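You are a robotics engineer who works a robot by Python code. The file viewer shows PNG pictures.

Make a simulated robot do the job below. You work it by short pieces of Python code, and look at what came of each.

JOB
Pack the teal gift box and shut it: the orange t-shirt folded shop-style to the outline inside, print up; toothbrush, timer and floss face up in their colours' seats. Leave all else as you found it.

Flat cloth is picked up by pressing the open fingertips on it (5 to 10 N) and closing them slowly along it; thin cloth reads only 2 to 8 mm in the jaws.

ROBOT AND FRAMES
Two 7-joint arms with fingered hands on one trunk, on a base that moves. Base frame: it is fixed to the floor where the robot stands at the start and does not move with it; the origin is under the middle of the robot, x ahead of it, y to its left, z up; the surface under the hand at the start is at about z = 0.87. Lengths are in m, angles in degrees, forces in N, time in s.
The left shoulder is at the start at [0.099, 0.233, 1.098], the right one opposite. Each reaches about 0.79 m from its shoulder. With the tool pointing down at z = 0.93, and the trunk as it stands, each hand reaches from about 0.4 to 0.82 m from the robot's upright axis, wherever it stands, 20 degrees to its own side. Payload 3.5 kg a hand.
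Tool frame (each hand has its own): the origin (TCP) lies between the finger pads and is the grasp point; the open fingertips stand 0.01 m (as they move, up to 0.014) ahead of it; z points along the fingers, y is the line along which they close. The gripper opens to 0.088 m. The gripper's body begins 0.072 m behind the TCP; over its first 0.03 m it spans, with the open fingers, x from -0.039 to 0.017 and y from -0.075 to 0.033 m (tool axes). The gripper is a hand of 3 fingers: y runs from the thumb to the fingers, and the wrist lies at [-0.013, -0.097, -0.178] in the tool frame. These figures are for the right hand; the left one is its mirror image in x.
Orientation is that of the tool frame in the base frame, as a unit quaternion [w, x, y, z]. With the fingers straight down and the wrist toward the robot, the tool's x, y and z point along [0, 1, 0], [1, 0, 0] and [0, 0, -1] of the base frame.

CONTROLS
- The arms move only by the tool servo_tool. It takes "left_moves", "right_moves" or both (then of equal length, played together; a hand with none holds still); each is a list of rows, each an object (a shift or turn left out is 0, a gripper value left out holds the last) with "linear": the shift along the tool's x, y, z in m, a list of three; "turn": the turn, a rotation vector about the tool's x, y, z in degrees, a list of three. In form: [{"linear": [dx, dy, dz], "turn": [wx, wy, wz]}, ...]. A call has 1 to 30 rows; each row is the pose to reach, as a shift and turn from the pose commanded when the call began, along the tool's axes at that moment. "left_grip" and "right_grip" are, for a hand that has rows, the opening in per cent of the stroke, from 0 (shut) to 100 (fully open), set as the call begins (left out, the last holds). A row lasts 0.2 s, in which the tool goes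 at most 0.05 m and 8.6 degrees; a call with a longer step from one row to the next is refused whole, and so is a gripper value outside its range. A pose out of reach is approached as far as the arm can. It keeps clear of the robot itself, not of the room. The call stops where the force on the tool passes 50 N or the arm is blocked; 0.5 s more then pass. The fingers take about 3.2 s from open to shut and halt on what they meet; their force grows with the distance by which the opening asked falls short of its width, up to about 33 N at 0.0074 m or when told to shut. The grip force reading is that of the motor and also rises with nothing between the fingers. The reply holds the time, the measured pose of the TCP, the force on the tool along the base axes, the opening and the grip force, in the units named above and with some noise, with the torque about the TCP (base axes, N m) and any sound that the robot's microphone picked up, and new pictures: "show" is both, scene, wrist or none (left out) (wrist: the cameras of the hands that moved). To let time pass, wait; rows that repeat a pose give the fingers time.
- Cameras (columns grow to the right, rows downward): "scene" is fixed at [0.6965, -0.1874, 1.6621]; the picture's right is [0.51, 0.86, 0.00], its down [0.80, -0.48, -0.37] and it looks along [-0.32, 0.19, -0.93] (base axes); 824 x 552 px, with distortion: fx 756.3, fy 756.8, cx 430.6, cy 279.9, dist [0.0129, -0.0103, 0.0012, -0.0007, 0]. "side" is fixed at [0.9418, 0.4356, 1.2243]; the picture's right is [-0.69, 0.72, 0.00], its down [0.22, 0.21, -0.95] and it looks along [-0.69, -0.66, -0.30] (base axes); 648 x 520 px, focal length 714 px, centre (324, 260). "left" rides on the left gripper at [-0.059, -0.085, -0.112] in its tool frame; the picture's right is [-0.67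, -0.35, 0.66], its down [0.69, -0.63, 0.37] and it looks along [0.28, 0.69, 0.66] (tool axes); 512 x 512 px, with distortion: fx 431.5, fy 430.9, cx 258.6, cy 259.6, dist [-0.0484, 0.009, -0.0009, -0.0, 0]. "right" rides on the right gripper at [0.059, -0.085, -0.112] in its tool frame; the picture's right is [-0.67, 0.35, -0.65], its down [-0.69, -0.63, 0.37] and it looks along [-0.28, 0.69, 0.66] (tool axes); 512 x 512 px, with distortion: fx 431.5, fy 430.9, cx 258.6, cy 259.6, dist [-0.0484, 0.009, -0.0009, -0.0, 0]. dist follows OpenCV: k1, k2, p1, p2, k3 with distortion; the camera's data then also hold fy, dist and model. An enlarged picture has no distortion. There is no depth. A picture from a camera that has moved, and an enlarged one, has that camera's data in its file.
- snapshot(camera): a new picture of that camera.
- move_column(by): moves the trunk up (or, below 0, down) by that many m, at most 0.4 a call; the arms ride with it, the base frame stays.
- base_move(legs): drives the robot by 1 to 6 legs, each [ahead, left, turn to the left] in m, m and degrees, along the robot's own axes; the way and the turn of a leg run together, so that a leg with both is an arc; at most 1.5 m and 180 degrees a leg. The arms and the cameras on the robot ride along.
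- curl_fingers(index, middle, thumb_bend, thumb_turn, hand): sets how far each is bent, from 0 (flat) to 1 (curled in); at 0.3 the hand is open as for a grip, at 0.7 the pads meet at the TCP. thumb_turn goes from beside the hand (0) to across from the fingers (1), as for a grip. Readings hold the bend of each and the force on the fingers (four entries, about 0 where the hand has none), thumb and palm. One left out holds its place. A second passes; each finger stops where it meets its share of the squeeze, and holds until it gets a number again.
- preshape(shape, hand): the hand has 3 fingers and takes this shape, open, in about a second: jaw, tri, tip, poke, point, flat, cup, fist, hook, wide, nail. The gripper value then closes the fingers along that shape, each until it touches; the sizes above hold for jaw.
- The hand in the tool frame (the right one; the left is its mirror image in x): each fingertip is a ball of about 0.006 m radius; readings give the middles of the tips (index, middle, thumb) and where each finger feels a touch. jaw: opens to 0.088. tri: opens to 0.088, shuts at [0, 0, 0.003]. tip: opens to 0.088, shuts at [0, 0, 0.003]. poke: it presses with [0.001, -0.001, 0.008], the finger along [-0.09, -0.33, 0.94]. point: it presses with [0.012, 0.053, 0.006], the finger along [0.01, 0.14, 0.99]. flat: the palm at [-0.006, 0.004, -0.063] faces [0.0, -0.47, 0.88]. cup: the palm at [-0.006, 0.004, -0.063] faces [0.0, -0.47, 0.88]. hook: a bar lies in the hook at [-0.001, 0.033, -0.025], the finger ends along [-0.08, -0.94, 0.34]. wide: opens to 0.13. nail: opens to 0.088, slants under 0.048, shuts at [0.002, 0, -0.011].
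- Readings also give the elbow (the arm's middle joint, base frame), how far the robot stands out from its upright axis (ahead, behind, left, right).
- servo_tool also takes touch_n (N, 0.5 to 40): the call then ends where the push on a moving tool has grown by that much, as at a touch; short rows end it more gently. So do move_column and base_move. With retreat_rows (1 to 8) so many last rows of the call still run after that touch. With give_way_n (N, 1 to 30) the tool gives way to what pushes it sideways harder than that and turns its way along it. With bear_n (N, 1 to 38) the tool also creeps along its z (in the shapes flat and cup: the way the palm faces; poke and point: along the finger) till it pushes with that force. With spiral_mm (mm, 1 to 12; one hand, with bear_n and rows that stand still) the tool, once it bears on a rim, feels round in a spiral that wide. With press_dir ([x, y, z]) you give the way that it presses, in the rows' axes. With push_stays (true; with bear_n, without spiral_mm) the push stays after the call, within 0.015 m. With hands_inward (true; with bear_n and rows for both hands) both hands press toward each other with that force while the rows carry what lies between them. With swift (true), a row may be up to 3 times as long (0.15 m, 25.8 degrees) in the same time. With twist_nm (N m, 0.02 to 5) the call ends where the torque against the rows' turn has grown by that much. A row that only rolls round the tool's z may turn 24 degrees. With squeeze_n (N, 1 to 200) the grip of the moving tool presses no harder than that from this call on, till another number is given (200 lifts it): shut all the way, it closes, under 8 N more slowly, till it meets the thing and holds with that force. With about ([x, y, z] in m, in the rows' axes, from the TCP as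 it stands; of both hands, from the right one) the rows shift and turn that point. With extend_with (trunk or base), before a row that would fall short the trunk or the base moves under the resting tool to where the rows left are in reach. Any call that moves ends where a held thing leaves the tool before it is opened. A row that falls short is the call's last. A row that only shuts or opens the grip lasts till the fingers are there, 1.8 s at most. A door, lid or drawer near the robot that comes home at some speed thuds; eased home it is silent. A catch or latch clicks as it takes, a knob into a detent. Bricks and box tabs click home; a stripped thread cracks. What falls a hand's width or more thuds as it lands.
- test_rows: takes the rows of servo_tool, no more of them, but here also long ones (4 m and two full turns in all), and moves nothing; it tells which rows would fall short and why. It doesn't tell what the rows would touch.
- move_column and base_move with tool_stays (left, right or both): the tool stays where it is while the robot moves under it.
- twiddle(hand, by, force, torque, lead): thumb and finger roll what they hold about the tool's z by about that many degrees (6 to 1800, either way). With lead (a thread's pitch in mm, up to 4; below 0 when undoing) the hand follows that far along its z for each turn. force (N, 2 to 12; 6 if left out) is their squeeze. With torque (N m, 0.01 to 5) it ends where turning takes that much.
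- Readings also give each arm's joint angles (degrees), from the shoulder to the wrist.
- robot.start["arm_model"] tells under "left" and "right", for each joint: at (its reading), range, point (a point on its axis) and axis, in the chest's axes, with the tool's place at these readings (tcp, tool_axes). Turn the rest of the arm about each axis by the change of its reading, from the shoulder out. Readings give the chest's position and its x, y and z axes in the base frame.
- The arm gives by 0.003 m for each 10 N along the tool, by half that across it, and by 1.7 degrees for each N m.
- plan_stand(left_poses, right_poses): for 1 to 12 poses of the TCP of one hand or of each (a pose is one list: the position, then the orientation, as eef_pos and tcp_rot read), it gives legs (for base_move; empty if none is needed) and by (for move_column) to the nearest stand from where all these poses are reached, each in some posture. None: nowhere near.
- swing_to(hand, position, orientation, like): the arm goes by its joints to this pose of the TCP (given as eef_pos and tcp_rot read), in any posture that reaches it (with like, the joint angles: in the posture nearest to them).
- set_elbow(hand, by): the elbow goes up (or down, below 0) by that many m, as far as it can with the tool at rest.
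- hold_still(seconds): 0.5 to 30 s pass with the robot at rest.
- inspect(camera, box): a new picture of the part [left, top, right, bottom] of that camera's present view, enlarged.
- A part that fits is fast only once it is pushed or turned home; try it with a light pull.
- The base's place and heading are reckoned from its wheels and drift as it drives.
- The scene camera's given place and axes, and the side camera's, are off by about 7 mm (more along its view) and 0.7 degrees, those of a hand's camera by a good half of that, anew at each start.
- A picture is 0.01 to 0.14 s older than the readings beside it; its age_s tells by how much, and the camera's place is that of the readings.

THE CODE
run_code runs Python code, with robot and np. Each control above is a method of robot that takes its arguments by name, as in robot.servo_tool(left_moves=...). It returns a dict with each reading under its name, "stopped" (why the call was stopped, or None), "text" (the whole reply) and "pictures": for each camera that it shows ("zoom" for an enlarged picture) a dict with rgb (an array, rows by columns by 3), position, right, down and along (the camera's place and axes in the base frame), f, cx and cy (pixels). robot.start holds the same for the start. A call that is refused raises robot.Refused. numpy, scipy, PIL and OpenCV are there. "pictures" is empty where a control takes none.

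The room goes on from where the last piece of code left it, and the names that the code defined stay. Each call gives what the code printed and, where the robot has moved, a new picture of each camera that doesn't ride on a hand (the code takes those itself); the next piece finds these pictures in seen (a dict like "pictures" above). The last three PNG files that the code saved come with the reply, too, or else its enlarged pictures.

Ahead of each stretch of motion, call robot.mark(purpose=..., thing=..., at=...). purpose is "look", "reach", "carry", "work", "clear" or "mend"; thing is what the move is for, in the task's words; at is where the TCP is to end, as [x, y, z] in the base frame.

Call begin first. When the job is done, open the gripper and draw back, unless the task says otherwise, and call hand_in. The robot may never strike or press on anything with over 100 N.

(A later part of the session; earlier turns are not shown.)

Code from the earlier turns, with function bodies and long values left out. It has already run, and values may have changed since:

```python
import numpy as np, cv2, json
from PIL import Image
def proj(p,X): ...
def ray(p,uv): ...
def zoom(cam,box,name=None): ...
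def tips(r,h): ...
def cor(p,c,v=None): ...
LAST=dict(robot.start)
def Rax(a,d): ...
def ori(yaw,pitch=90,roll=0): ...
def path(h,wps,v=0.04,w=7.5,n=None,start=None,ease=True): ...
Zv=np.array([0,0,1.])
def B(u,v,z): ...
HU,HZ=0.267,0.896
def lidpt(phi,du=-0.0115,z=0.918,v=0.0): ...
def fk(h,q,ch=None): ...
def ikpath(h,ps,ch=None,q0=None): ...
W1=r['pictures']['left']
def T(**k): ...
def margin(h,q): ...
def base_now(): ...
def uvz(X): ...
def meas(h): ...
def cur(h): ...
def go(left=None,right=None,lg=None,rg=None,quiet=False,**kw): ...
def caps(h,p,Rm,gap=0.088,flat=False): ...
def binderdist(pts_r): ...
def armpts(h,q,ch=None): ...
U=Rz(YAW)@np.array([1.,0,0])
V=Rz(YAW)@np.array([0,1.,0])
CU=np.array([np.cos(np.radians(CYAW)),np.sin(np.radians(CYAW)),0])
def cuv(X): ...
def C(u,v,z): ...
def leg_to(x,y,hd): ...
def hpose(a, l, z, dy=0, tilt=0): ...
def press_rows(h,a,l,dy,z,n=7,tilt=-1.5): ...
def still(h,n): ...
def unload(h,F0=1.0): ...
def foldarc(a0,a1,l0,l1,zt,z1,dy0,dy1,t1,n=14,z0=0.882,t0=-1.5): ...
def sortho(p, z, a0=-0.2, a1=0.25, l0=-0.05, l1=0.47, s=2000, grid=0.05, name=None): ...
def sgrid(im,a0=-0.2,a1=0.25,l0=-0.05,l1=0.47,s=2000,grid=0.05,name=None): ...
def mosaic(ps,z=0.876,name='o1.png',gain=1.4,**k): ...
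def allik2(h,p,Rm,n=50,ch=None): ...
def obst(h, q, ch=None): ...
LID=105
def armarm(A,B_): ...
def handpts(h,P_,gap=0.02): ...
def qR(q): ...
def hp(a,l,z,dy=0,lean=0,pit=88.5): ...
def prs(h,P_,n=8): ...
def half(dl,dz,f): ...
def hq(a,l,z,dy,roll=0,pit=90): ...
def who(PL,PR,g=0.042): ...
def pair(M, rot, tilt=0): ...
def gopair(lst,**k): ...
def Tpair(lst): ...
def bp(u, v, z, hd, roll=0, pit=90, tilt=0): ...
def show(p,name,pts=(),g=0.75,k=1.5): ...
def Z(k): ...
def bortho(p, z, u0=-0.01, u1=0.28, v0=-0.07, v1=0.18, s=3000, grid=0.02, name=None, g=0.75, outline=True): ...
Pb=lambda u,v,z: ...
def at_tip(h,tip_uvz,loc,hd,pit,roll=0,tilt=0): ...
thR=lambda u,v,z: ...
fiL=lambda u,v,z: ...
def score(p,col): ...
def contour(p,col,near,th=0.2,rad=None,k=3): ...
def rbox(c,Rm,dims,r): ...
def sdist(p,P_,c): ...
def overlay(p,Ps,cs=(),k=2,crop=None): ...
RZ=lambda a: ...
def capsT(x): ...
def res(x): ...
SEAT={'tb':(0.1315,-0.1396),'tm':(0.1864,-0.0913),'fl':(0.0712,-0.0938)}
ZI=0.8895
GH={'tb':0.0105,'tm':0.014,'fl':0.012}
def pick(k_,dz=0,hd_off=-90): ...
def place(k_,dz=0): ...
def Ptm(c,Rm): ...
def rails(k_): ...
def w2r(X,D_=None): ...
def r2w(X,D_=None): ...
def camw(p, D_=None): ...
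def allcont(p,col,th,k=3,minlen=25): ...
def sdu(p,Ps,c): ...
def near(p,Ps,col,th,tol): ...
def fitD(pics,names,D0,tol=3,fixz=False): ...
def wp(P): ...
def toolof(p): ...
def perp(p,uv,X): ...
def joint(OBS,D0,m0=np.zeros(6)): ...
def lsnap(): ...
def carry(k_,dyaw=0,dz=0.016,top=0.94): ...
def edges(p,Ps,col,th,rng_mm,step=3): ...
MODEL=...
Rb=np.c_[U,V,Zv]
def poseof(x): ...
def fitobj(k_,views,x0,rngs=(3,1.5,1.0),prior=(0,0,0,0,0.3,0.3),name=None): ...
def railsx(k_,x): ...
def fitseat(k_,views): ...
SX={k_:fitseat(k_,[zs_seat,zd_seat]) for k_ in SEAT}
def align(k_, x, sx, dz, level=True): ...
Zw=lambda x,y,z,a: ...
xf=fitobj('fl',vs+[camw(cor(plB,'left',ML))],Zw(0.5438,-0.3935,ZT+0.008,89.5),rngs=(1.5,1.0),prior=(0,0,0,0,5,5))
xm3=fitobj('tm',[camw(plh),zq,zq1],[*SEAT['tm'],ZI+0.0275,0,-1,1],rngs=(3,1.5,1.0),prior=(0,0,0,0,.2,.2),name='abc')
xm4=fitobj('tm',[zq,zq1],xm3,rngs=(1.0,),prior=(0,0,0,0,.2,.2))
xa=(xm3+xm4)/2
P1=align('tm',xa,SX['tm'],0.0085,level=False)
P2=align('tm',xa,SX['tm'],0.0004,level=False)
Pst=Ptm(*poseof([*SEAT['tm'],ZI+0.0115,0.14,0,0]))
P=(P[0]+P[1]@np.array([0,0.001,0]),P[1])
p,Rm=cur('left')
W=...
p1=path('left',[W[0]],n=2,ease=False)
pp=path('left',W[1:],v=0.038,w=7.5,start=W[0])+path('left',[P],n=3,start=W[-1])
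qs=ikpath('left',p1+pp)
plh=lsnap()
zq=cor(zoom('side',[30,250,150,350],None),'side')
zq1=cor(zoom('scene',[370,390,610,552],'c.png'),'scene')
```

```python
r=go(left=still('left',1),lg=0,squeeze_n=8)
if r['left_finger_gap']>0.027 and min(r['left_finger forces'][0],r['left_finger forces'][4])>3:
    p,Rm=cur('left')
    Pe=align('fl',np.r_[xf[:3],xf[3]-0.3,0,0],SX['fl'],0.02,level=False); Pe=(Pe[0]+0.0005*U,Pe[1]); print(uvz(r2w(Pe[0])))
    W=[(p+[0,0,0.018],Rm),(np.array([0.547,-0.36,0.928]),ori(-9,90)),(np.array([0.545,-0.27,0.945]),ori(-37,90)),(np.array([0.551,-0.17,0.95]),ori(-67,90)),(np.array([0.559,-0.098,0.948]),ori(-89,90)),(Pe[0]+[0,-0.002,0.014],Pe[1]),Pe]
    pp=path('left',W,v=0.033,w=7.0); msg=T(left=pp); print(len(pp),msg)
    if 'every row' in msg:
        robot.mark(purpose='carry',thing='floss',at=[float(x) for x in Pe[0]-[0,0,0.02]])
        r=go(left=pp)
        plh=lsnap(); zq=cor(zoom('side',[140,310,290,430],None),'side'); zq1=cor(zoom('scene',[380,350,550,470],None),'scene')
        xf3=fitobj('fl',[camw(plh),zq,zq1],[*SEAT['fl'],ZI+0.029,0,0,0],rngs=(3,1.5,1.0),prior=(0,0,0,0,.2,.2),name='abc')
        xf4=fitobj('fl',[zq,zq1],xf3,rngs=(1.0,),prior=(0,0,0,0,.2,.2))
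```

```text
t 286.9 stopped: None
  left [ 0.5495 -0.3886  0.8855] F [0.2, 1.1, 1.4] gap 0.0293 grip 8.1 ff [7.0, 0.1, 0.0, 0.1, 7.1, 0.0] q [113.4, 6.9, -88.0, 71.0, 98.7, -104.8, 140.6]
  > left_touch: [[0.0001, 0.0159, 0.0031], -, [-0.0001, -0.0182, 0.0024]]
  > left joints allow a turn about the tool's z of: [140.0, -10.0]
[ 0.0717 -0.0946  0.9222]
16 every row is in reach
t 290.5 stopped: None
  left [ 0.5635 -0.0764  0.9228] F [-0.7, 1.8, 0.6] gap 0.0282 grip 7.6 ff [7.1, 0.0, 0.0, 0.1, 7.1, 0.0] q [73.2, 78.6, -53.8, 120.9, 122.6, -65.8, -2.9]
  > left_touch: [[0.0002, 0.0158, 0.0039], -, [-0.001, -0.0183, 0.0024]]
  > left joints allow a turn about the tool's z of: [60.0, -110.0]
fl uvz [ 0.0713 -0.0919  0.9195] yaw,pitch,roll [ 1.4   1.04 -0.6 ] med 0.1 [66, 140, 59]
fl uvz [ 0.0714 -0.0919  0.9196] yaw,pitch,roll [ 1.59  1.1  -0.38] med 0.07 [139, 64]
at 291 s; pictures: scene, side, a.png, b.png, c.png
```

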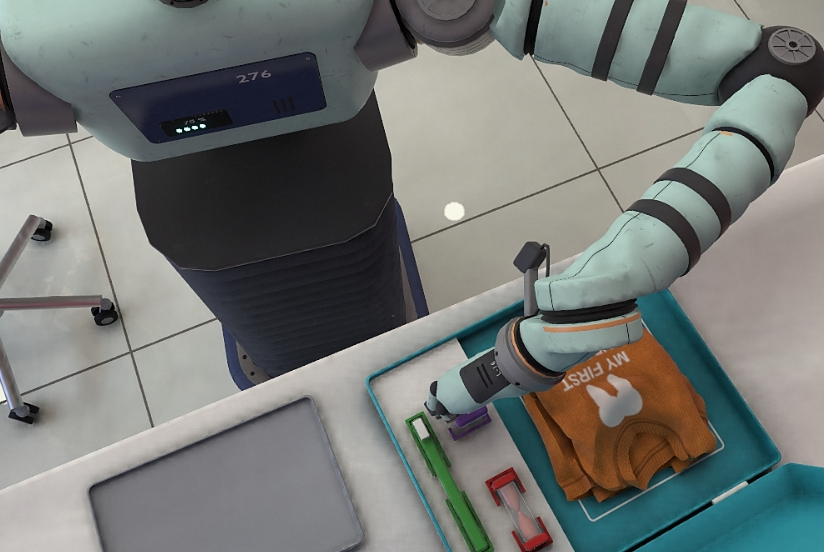

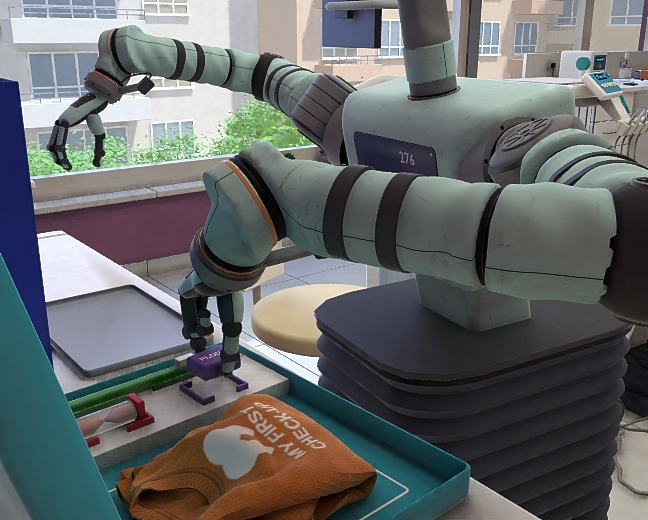

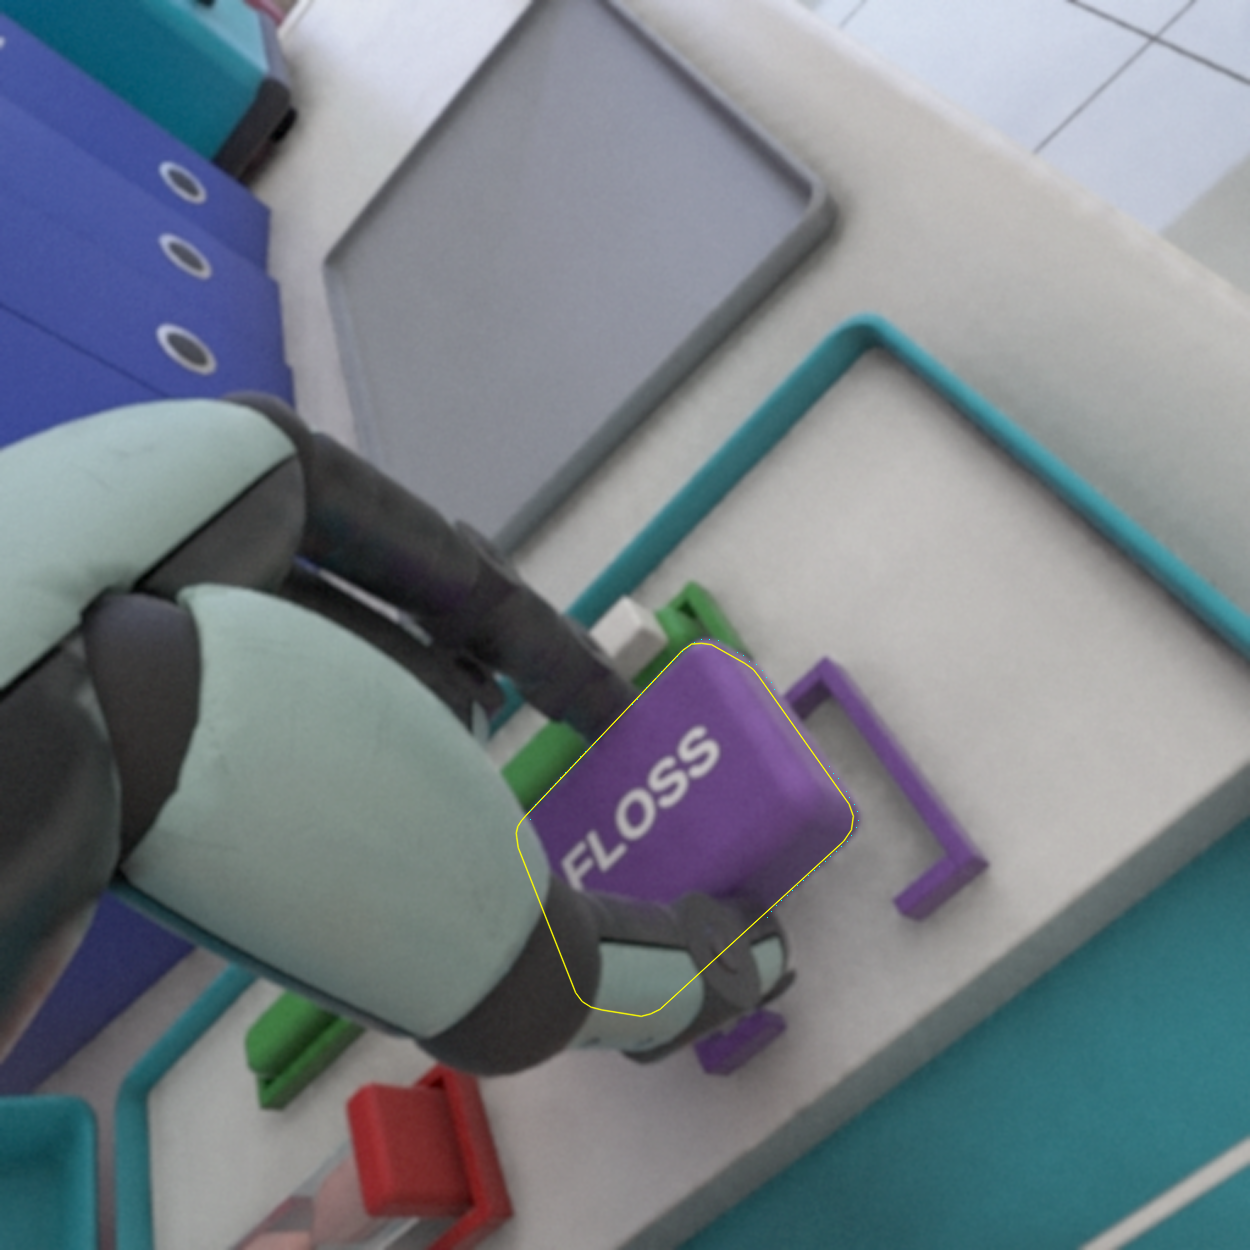

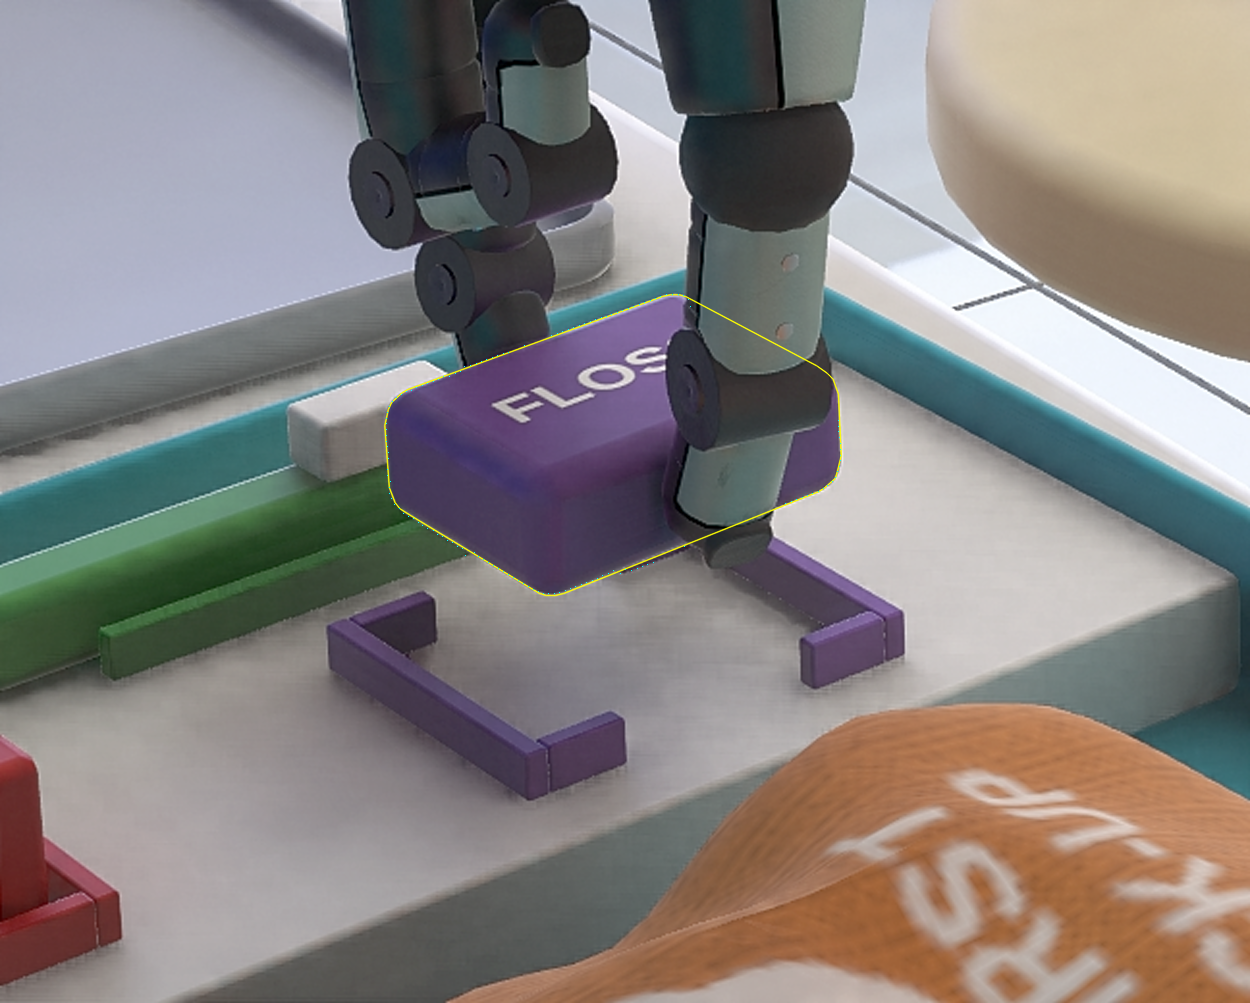

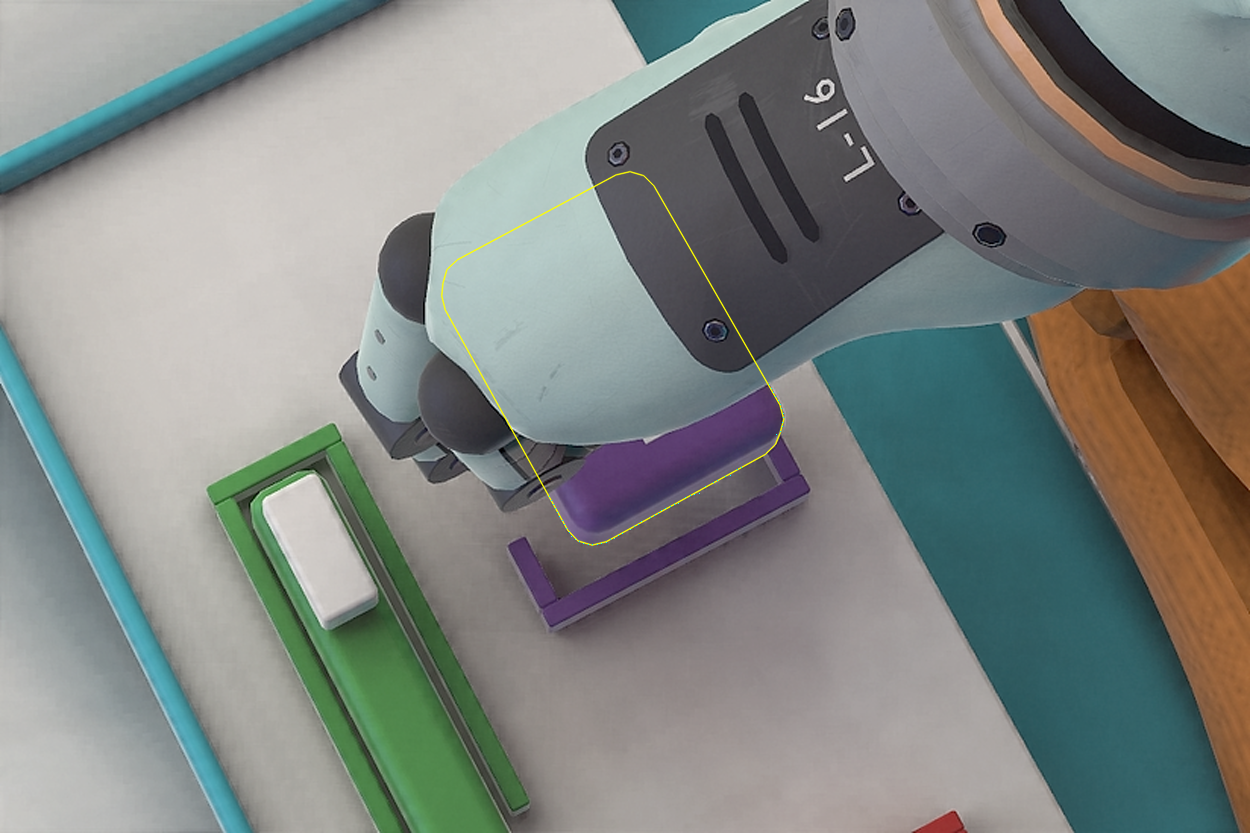

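```python
xa=(xf3+xf4)/2
P1=align('fl',xa,SX['fl'],0.009,level=False); P2=align('fl',xa,SX['fl'],0.0002,level=False); print(P2[0]-cur('left')[0])
r=go(left=path('left',[P1],n=3,ease=False)+path('left',[P2],n=3,start=P1))
plh=lsnap(); zq=cor(zoom('side',[140,310,290,430],None),'side'); zq1=cor(zoom('scene',[380,350,550,470],None),'scene')
Pst=MODEL['fl'][0](*poseof([*SEAT['fl'],ZI+0.0085,0.1,0,0]))
Image.fromarray(overlay(zq,Pst,k=2)).save('b.png'); show(zq1,'c.png',k=1.5)
```

```text
[-0.0004 -0.0017 -0.0213]
t 292.0 stopped: None
  left [ 0.5623 -0.0782  0.9014] F [0.9, 0.8, 1.6] gap 0.0282 grip 8.5 ff [7.2, 0.0, 0.0, 0.0, 7.1, 0.1] q [70.8, 76.9, -54.7, 120.4, 120.1, -64.5, -5.0]
  > left_touch: [[0.0, 0.0159, 0.0041], -, [-0.0014, -0.0174, 0.0034]]
  > left joints allow a turn about the tool's z of: [70.0, -110.0]
at 292 s; pictures: scene, side, b.png, c.png
```

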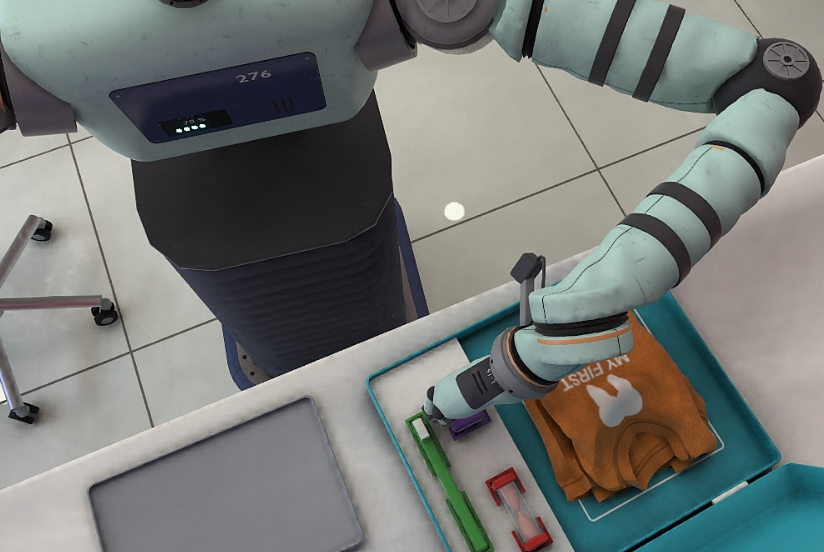

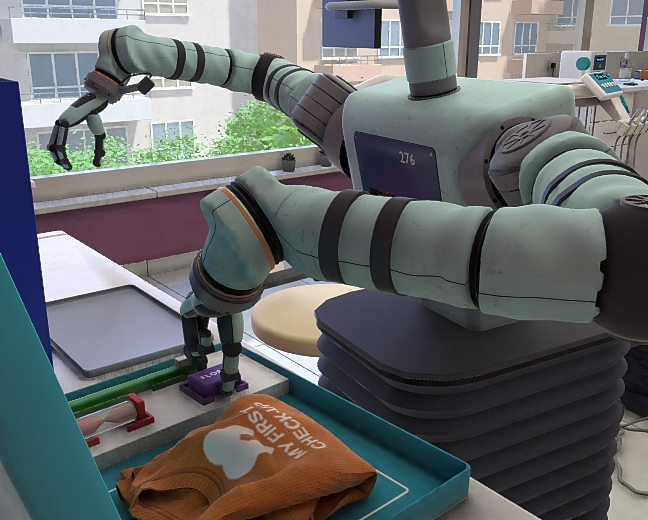

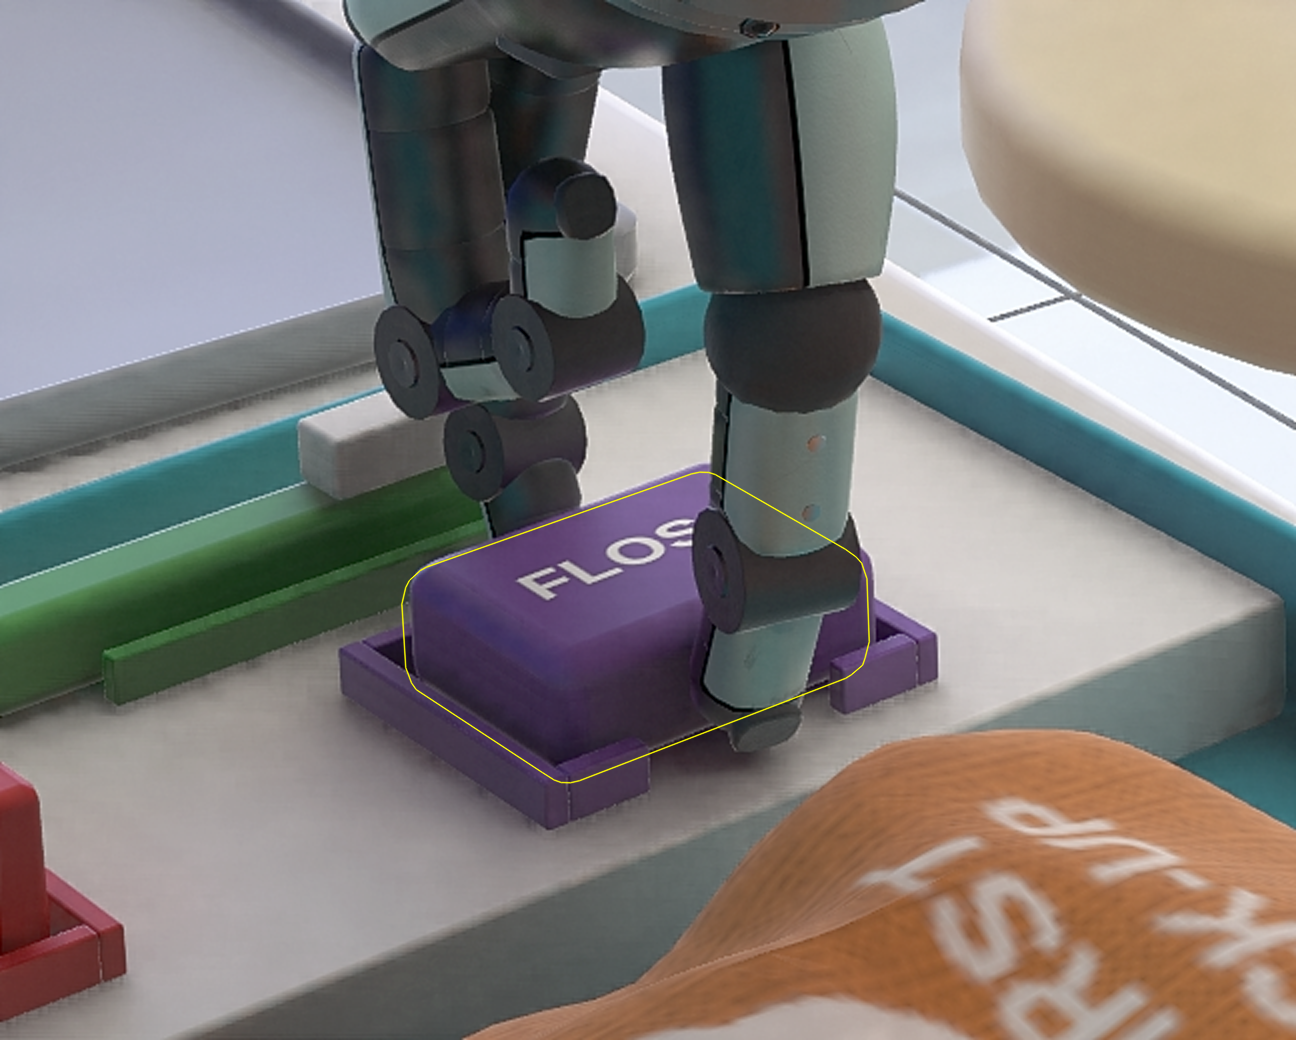

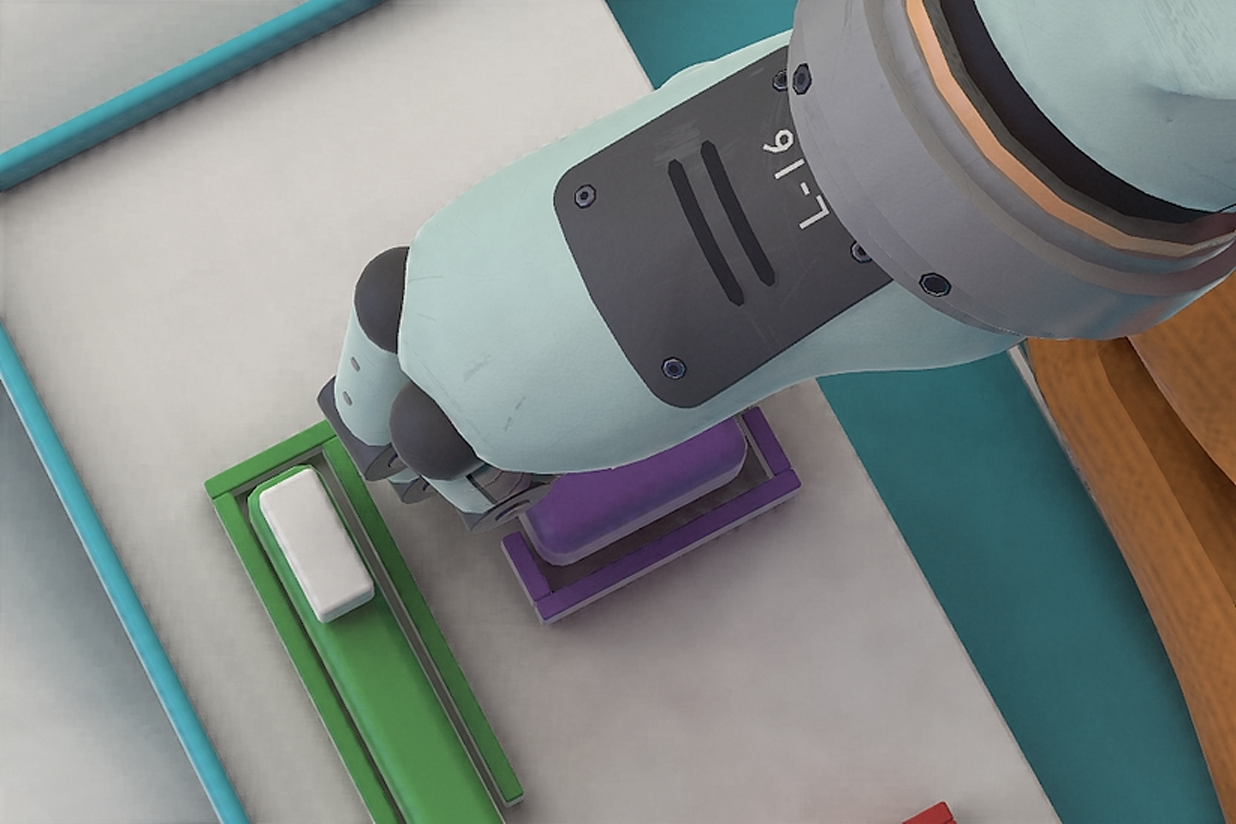

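```python
robot.mark(purpose='clear',thing='floss',at=[float(x) for x in cur('left')[0]+[0,0,0.04]])
r=go(left=still('left',1),lg=46)
names=[k for k,v in list(globals().items()) if isinstance(v,dict) and 'rgb' in v and 'along' in v]
print(names)
import os,glob
print(os.getcwd(),len(glob.glob('*.png')),sorted(glob.glob('*.png'),key=os.path.getmtime)[:200])
```

```text
t 293.4 stopped: None
  left [ 0.5624 -0.0781  0.9015] F [0.9, 0.8, 1.7] gap 0.0396 grip 0.1 ff [0.1, 0.0, 0.0, 0.0, 0.1, 0.1] q [70.8, 76.9, -54.7, 120.4, 120.1, -64.5, -5.0]
  > left joints allow a turn about the tool's z of: [70.0, -110.0]
['sc', 'sd', 'R', 'Z1', 'Z2', 'Z3', 'Z4', 'Z5', 'Z6', 'Zd', 'Ze', 'Zf', 'Lsc', 'Lsd', 'Ll', 'Lsc2', 'csc', 'csd', 'z3', 'z6', 'z4', 'ps', 'W1', 'zz', 'zs', 'w2', 'zc', 'zq', 'wl', 'wr', 'zr', 'zt', 'wr_raw', 'z1', 'z2', 'zn', 's1', 's2', 'pd', 'plf', 'pr0', 'pl1', 'pr1', 'ps1', 'zs_seat', 'zd_seat', 'zr_seat', 'pl2', 'pr2', 'pl3', 'pr3', 'pl4', 'pr4', 'pl5', 'pr5', 'pl6', 'pr6', 'zl', 'pl7', 'pl8', 'pl9', 'pr9', 'pl10', 'pr10', 'pl11', 'pr11', 'pl12', 'pr12', 'z_', 'pr13', 'pl14', 'pr14', 'pl15', 'pr15', 'pl16', 'pr16', 'pl17', 'pr17', 'pl18', 'pr18', 'pl19', 'pr19', 'pl20', 'pr20', 'pl21', 'pr21', 'pl22', 'pr22', 'pl23', 'pr23', 'pl24', 'pr24', 'pl25', 'pr25', 'pl26', 'pr26', 'zd', 'pl27', 'pr27', 'pl28', 'pr28', 'pr29', 'pl29', 'pl30', 'pr30', 'pl31', 'plh', 'prh', 'zu', 'zq2', 'zq3', 'zq1', 'plA', 'plB', 'zqA', 'zq1A', 'zqB', 'p_', 'ztn', 'zun']
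/workdir/runs/start0 29 ['left0.png', 'right0.png', 'o3.png', 'z1.png', 'z2.png', 'z3.png', 'z4.png', 'z5.png', 'z6.png', 'a_scene.png', 'a_side.png', 'a_z.png', 'a_z2.png', 'a_right.png', 'a_left.png', 'o2.png', 'zd.png', 'sd.png', 'zs.png', 'o1.png', 'zq2.png', 'zq3.png', 'lh.png', 'rh.png', 'zq.png', 'zq1.png', 'a.png', 'b.png', 'c.png']
at 293 s; pictures: scene, side
```

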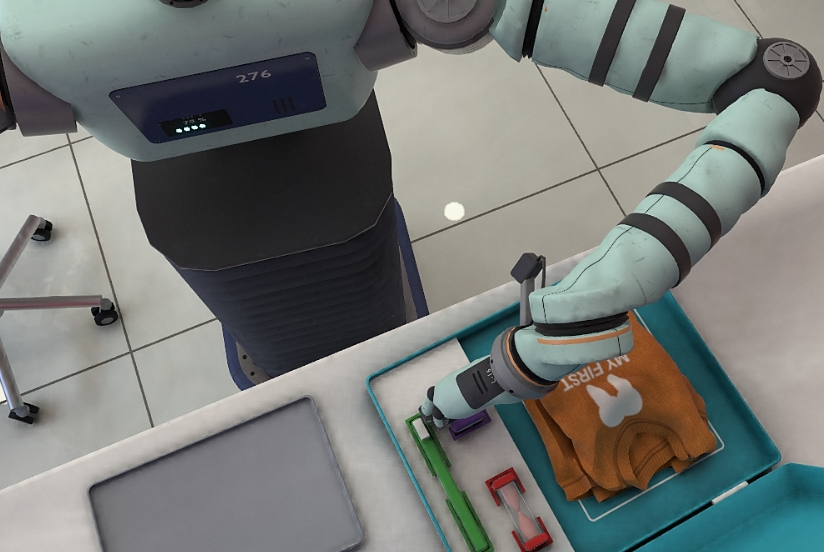

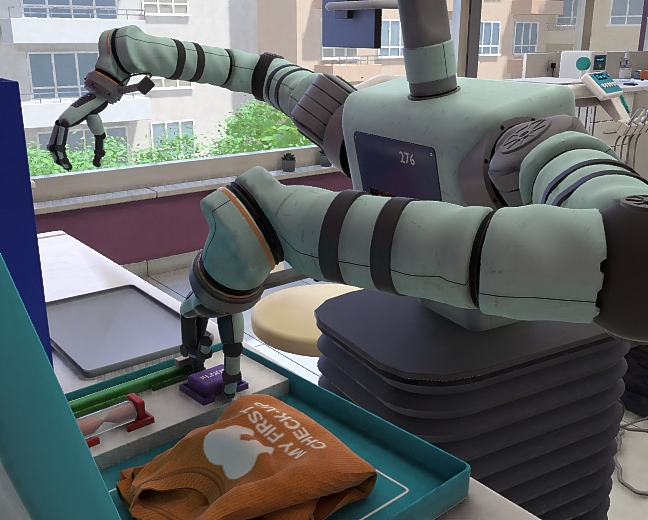

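```python
sel=['Z1','Z2','Z3','Zd','Ze','Zf','z3','z4','z6','W1','w2','zc','wl','wr','z1','z2','zn','s1','s2','pd']
ims=[]
for k_ in sel:
    im=cv2.resize(np.ascontiguousarray(globals()[k_]['rgb']),(360,280)); cv2.putText(im,k_,(4,18),0,.6,(255,255,0),2); ims.append(im)
Image.fromarray(np.vstack([np.hstack(ims[i:i+4]) for i in range(0,20,4)])).save('a.png')
zq=cor(zoom('side',[0,0,324,260],'b.png'),'side')
```

```text
at 293 s; pictures: a.png, b.png
```

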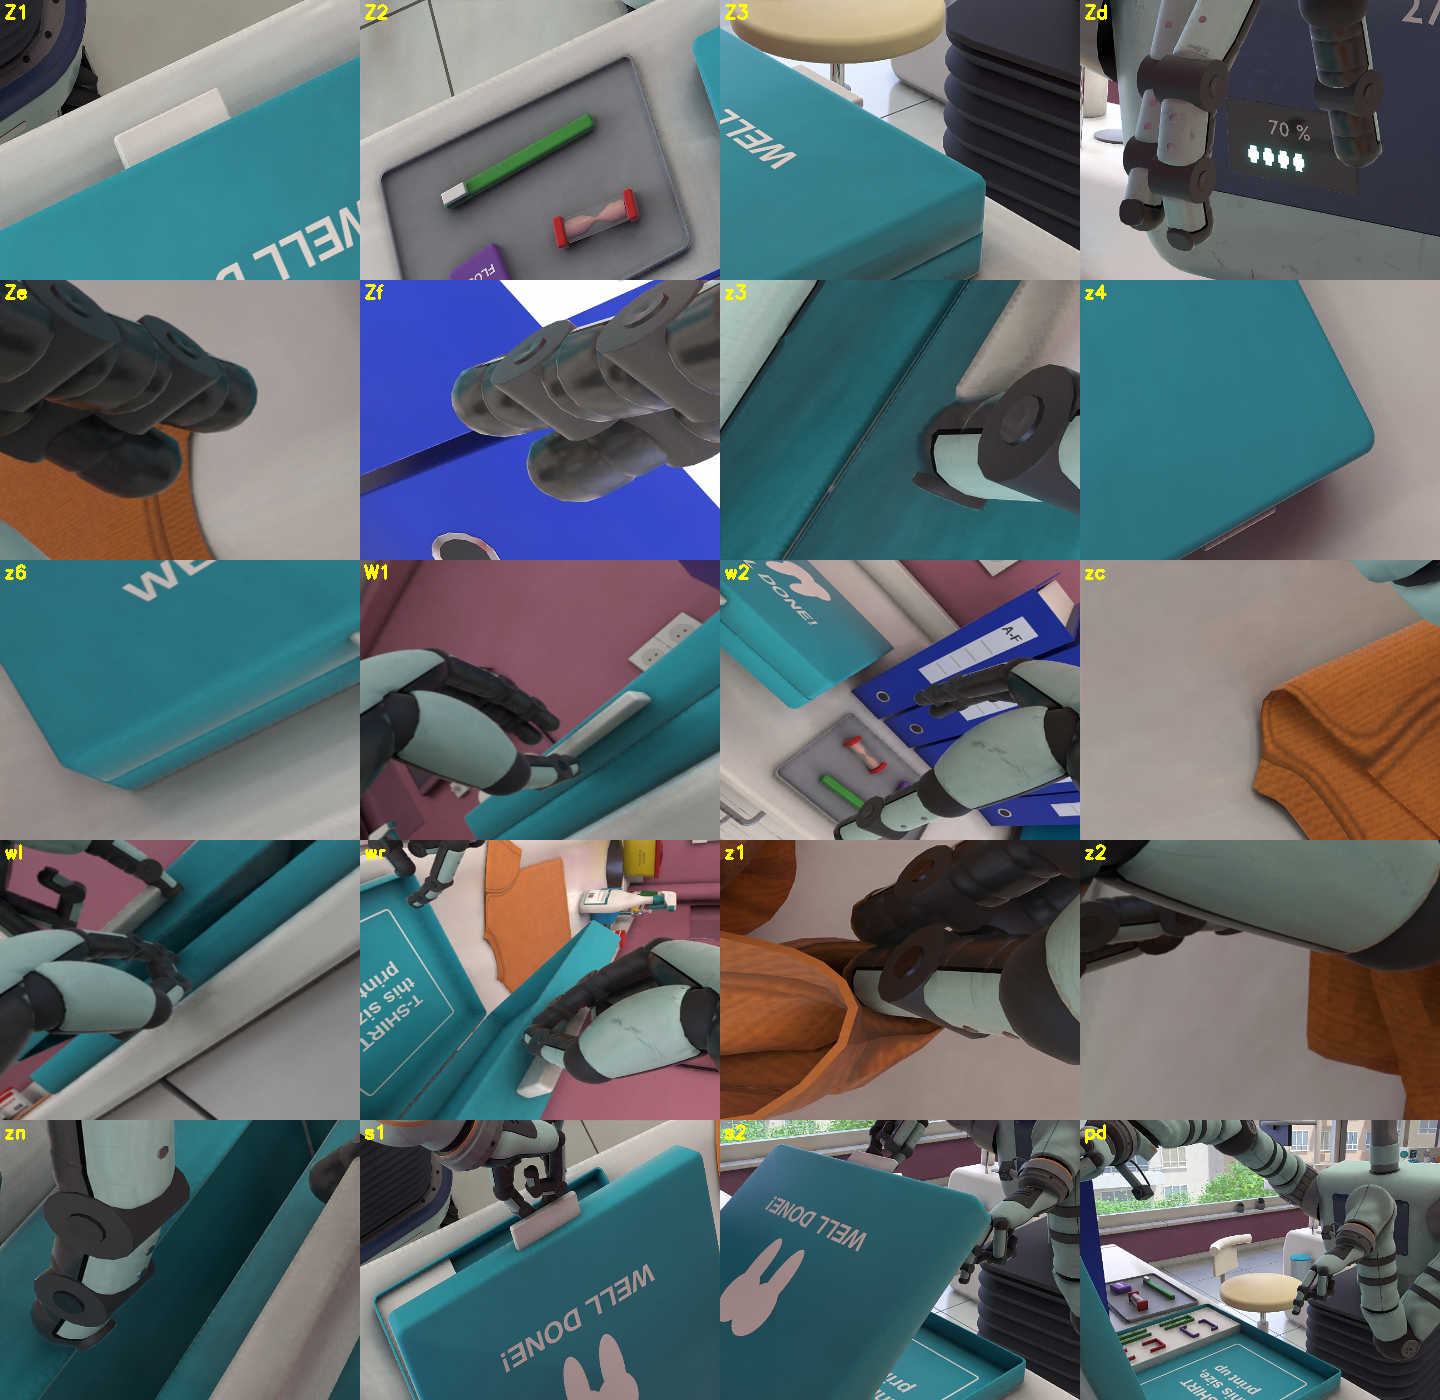

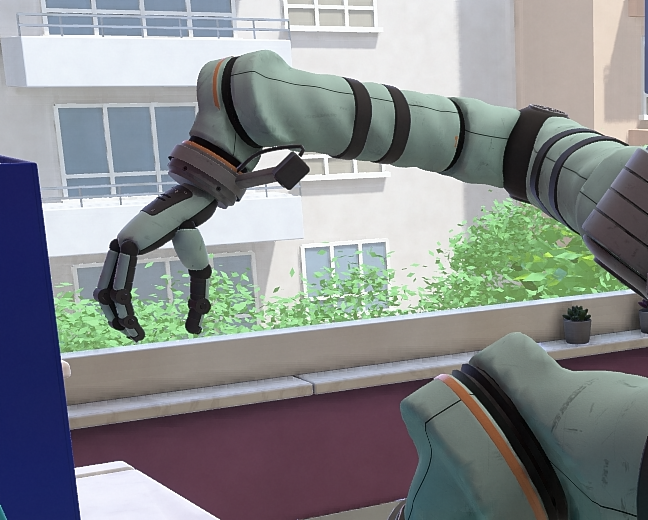

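```python
TIPL=np.array([0,0,0.003])
def lidtip(phi,tilt,r_=0.279,h_=0.0315,v=0.0,hd=-94.2):
    Rm=bp(0,0,0,hd,0,90,tilt)[1]; X=B(HU,v,HZ)+Rax(V,phi)@(-r_*U+h_*Zv); return wp((X-Rm@TIPL,Rm))
p,Rm=cur('left')
for t0 in (20,30,40):
  for dz in (0,0.1):
    tl=lambda f: 3+(t0-3)*f/105
    up=[(p+[0,0,0.04],Rm),wp(bp(0.12,-0.05,1.05,-94,0,90,t0/2)),wp(bp(0.26,0,1.19,-94,0,90,t0)),lidtip(105,t0,0.315,0.03),lidtip(105,t0,0.28,0.05)]
    arc=[lidtip(f,tl(f)) for f in range(105,-1,-5)]
    b0,h0=base_now(); pp=path('left',up,ease=False)+arc
    qs=ikpath('left',[(a-[0,0,dz],b) for a,b in pp]); n0=len(pp)-len(arc)
    print(t0,dz,'err',round(max(e for _,e in qs),4),'margin',round(min(margin('left',q) for q,_ in qs)),np.round(qs[n0-1][0]),np.round(qs[n0+10][0]),np.round(qs[-1][0]),cuv(fk('left',qs[n0-1][0])[2][5]+[0,0,dz]))
for k_ in names:
    v_=globals()[k_]; X=C(0.8,0.15,1.42)
    if (X-v_['position'])@v_['along']>0.05:
        uv=proj(v_,X)[0]; H_,W_=v_['rgb'].shape[:2]
        if -100<uv[0]<W_+100 and -100<uv[1]<H_+100: print(k_,uv,cuv(v_['position']))
d_=ray(W1,(256,5)); print([cuv(W1['position']+ray(W1,px)*(1.02-W1['position']@CU)/(ray(W1,px)@CU)) for px in ((5,5),(256,5),(507,5),(5,256))])
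show(W1,'a.png',k=2)
```

```text
20 0 err 0.0393 margin 5 [ 112.   46.  -31.   16.  116. -110.  -49.] [  76.   61.   -1.   97.  155. -143.   29.] [  28.   45.   16.  139.  143. -136.   33.] [0.7779 0.2061 1.3154]
20 0.1 err 0.0138 margin 5 [ 104.   46.  -47.   16.  131. -100.  -59.] [ 75.  91. -39. 109. 142. -81. -18.] [ 43.  99. -51. 138. 107. -39. -23.] [0.8051 0.209  1.3247]
30 0 err 0.0154 margin 3 [ 113.   48.  -47.   17.  128. -100.  -59.] [ 92.  90. -42. 102. 149. -94. -11.] [ 64. 110. -53. 141. 134. -48. -26.] [0.7788 0.2074 1.312 ]
30 0.1 err 0.0003 margin 4 [ 96.  54. -45.  37. 126. -88. -59.] [ 76.  95. -42. 113. 138. -74. -22.] [ 48.  99. -57. 139. 107. -38. -23.] [0.7914 0.21   1.3171]
40 0 err 0.0001 margin 3 [103.  56. -42.  39. 122. -89. -58.] [ 91.  93. -41. 106. 144. -88. -14.] [ 64. 110. -54. 141. 134. -48. -26.] [0.7644 0.2082 1.3008]
40 0.1 err 0.0001 margin 3 [ 87.  61. -43.  56. 119. -74. -60.] [ 74.  98. -41. 117. 133. -68. -24.] [ 48.  99. -57. 139. 107. -38. -23.] [0.7644 0.2082 1.3009]
W1 [190.2941  69.1335] [0.3489 0.0136 0.8775]
wl [ -9.8364 -71.4413] [0.3103 0.0298 0.875 ]
[array([1.02  , 0.575 , 2.7753]), array([1.02  , 0.0261, 1.6127]), array([ 1.02  , -0.1829,  1.1918]), array([1.02  , 1.1976, 2.0532])]
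at 293 s; pictures: a.png
```

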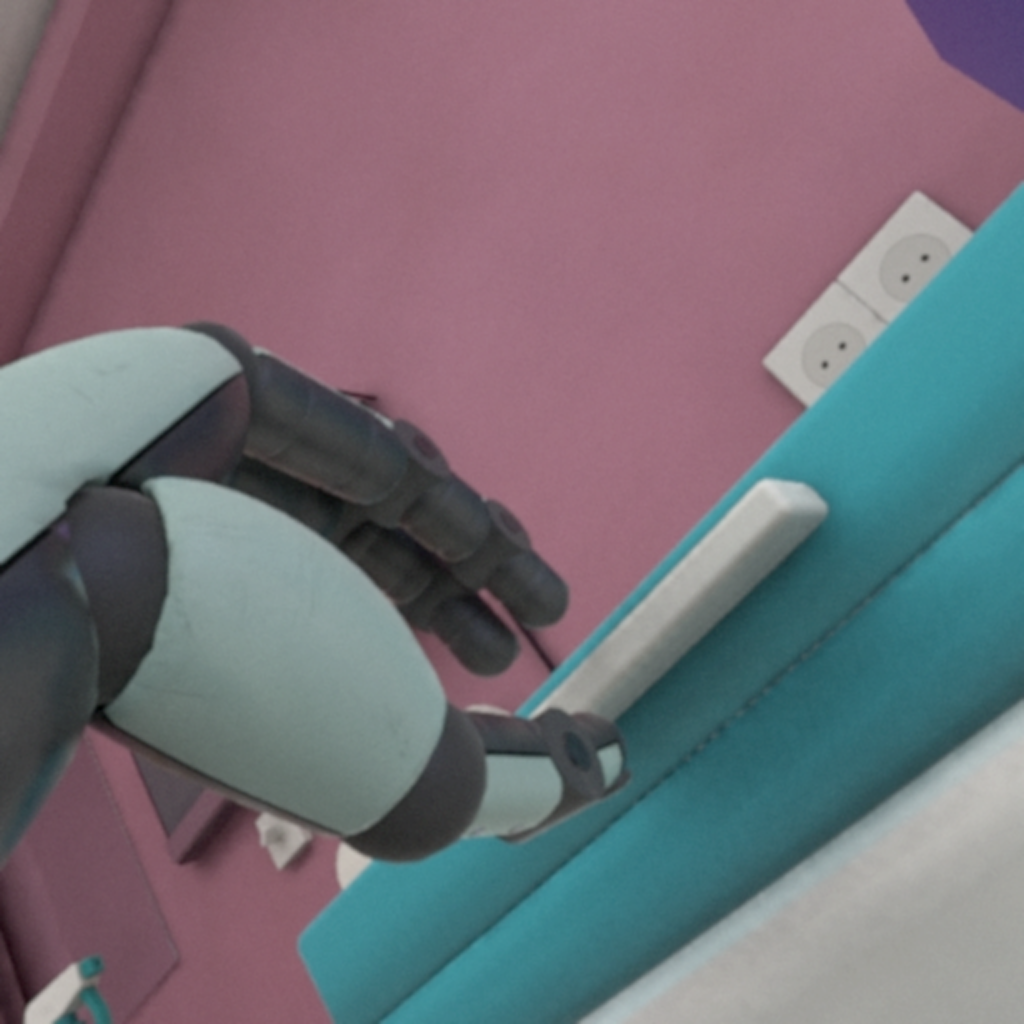

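```python
def tl(f): return float(np.interp(f,[0,50,80,105],[-8,8,22,36]))
def hdl(f): return float(np.interp(f,[0,70,105],[-94.2,-94.2,-86]))
def lidpose(f,gap=0.0,r_=None):
    b=np.radians(f-90+tl(f)); r_=r_ or float(np.interp(f,[0,60,105],[0.279,0.279,0.281]))
    h_=0.025+((0.0078+(0.2875-r_)*np.sin(b))/np.cos(b) if b>0 else 0.0072)
    return lidtip(f,tl(f),r_,h_+gap,0.0,hdl(f))
p,Rm=cur('left')
TOP=lidtip(105,36,0.315,0.028,0,-86)
up=[(p+[0,0,0.035],Rm),wp(bp(0.10,-0.075,1.0,-93,0,90,6)),wp(bp(0.19,-0.03,1.11,-90,0,90,20)),wp(bp(0.29,-0.003,1.185,-87,0,90,32)),TOP]
pp=path('left',up,v=0.04); print(len(pp),T(left=pp))
rest=[lidtip(105,36,0.30,0.05,0,-86),lidpose(105,0.008)]+[lidpose(f) for f in range(105,-1,-7)]
print(T(left=up+rest))
qs=ikpath('left',pp+path('left',rest,start=TOP,ease=False))
for i in list(range(0,len(qs),3))+[-1]: print(np.round(qs[i][0]),round(qs[i][1],4),obst('left',qs[i][0]) if i<len(pp) else '')
print([round(obst('left',q)['lid'],3) for q,_ in qs[:len(pp)]],uvz(r2w(TOP[0])))
```

```text
14 every row is in reach
every row is in reach
[ 73.  77. -54. 120. 123. -66.  -4.] 0.0 {'roll': 0.411, 'spray': 0.533, 'lid': 0.168, 'low': 0.043, 'binder': 0.112}
[ 82.  83. -49. 115. 132. -75.  -5.] 0.0 {'roll': 0.415, 'spray': 0.54, 'lid': 0.161, 'low': 0.139, 'binder': 0.105}
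[ 90.  83. -46. 100. 135. -84. -12.] 0.0 {'roll': 0.367, 'spray': 0.549, 'lid': 0.115, 'low': 0.217, 'binder': 0.121}
[ 98.  76. -45.  79. 131. -90. -22.] 0.0 {'roll': 0.313, 'spray': 0.569, 'lid': 0.055, 'low': 0.219, 'binder': 0.152}
[106.  60. -44.  45. 123. -91. -43.] 0.0003 {'roll': 0.252, 'spray': 0.619, 'lid': 0.013, 'low': 0.23, 'binder': 0.167}
[102.  61. -43.  48. 124. -90. -43.] 0.0002 
[ 101.   73.  -45.   72.  141. -104.  -19.] 0.0 
[  95.   87.  -44.   96.  154. -101.   -7.] 0.0 
[ 81. 101. -42. 119. 157. -84. -10.] 0.0 
[ 67. 107. -49. 133. 150. -64. -21.] 0.0 
[ 63. 105. -52. 134. 145. -59. -24.] 0.0 {'roll': 0.432, 'spray': 0.556, 'lid': 0.232, 'low': 0.051, 'binder': 0.234}
[0.168, 0.178, 0.172, 0.161, 0.148, 0.133, 0.115, 0.096, 0.078, 0.055, 0.027, 0.011, 0.013, 0.017] [0.3738 0.     1.1954]
at 293 s; pictures: scene, side
```

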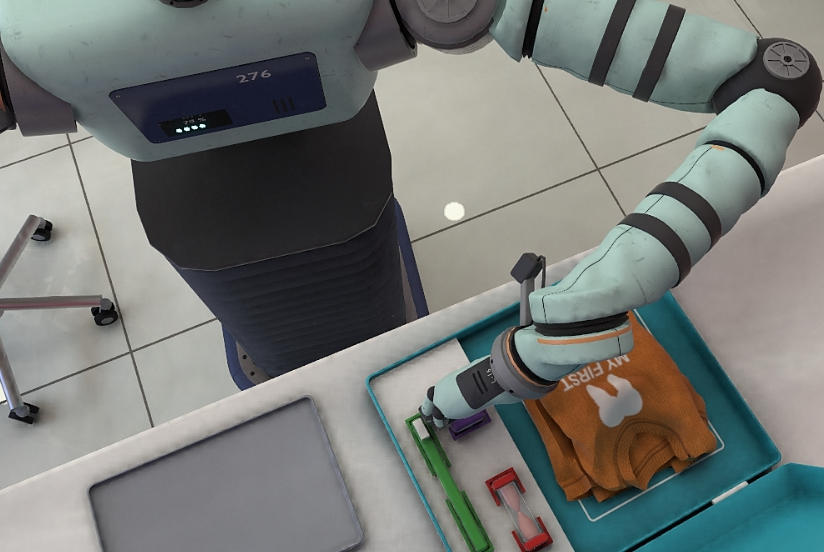

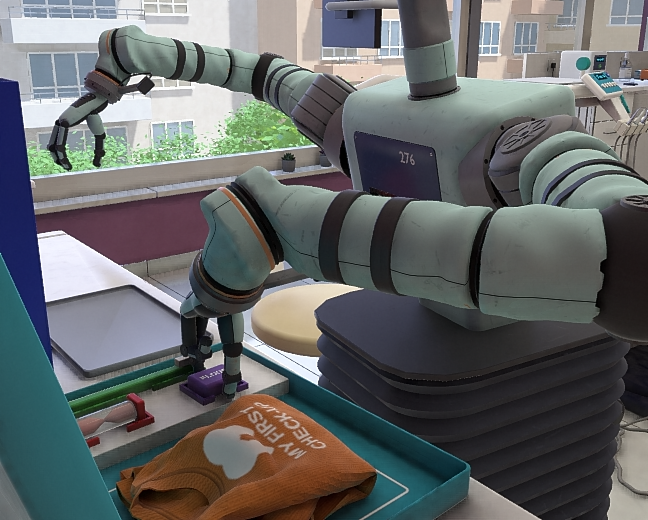

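```python
r=go(left=path('left',[(p+[0,0,0.03],Rm)],n=2,ease=False),quiet=True)
up=[wp(bp(0.10,-0.075,1.0,-93,0,90,6)),wp(bp(0.19,-0.03,1.115,-90,0,90,20)),wp(bp(0.29,-0.003,1.192,-87,0,90,32)),TOP]
robot.mark(purpose='reach',thing='lid of the teal gift box',at=[float(x) for x in lidpose(105)[0]])
r=go(left=path('left',up,v=0.042),lg=15)
plh=lsnap()
Rl=Rax(V,LID)@Rb
tab=lambda f: rbox(lidpt(f,-0.0102,0.918,0),Rax(V,f)@Rb,(0.0205,0.07,0.006),0.001)
lidb=lambda f: rbox(lidpt(f,0.132,0.9145,0),Rax(V,f)@Rb,(0.264,0.333,0.035),0.003)
Image.fromarray(overlay(camw(plh),[tab(105)],k=2.4)).save('a.png')
zq=cor(zoom('side',[60,320,400,520],'b.png'),'side'); zq1=cor(zoom('scene',[360,280,760,552],'c.png'),'scene')
```

```text
t 297.3 stopped: None
  left [ 0.8724 -0.0037  1.1966] F [0.8, 1.3, -0.1] gap 0.0117 grip 0.0 ff [0.1, 0.1, 0.0, 0.0, 0.0, 0.1] q [108.0, 56.8, -41.3, 38.2, 120.7, -92.3, -45.9]
  > left joints allow a turn about the tool's z of: [0.0, -170.0]
at 297 s; pictures: scene, side, a.png, b.png, c.png
```

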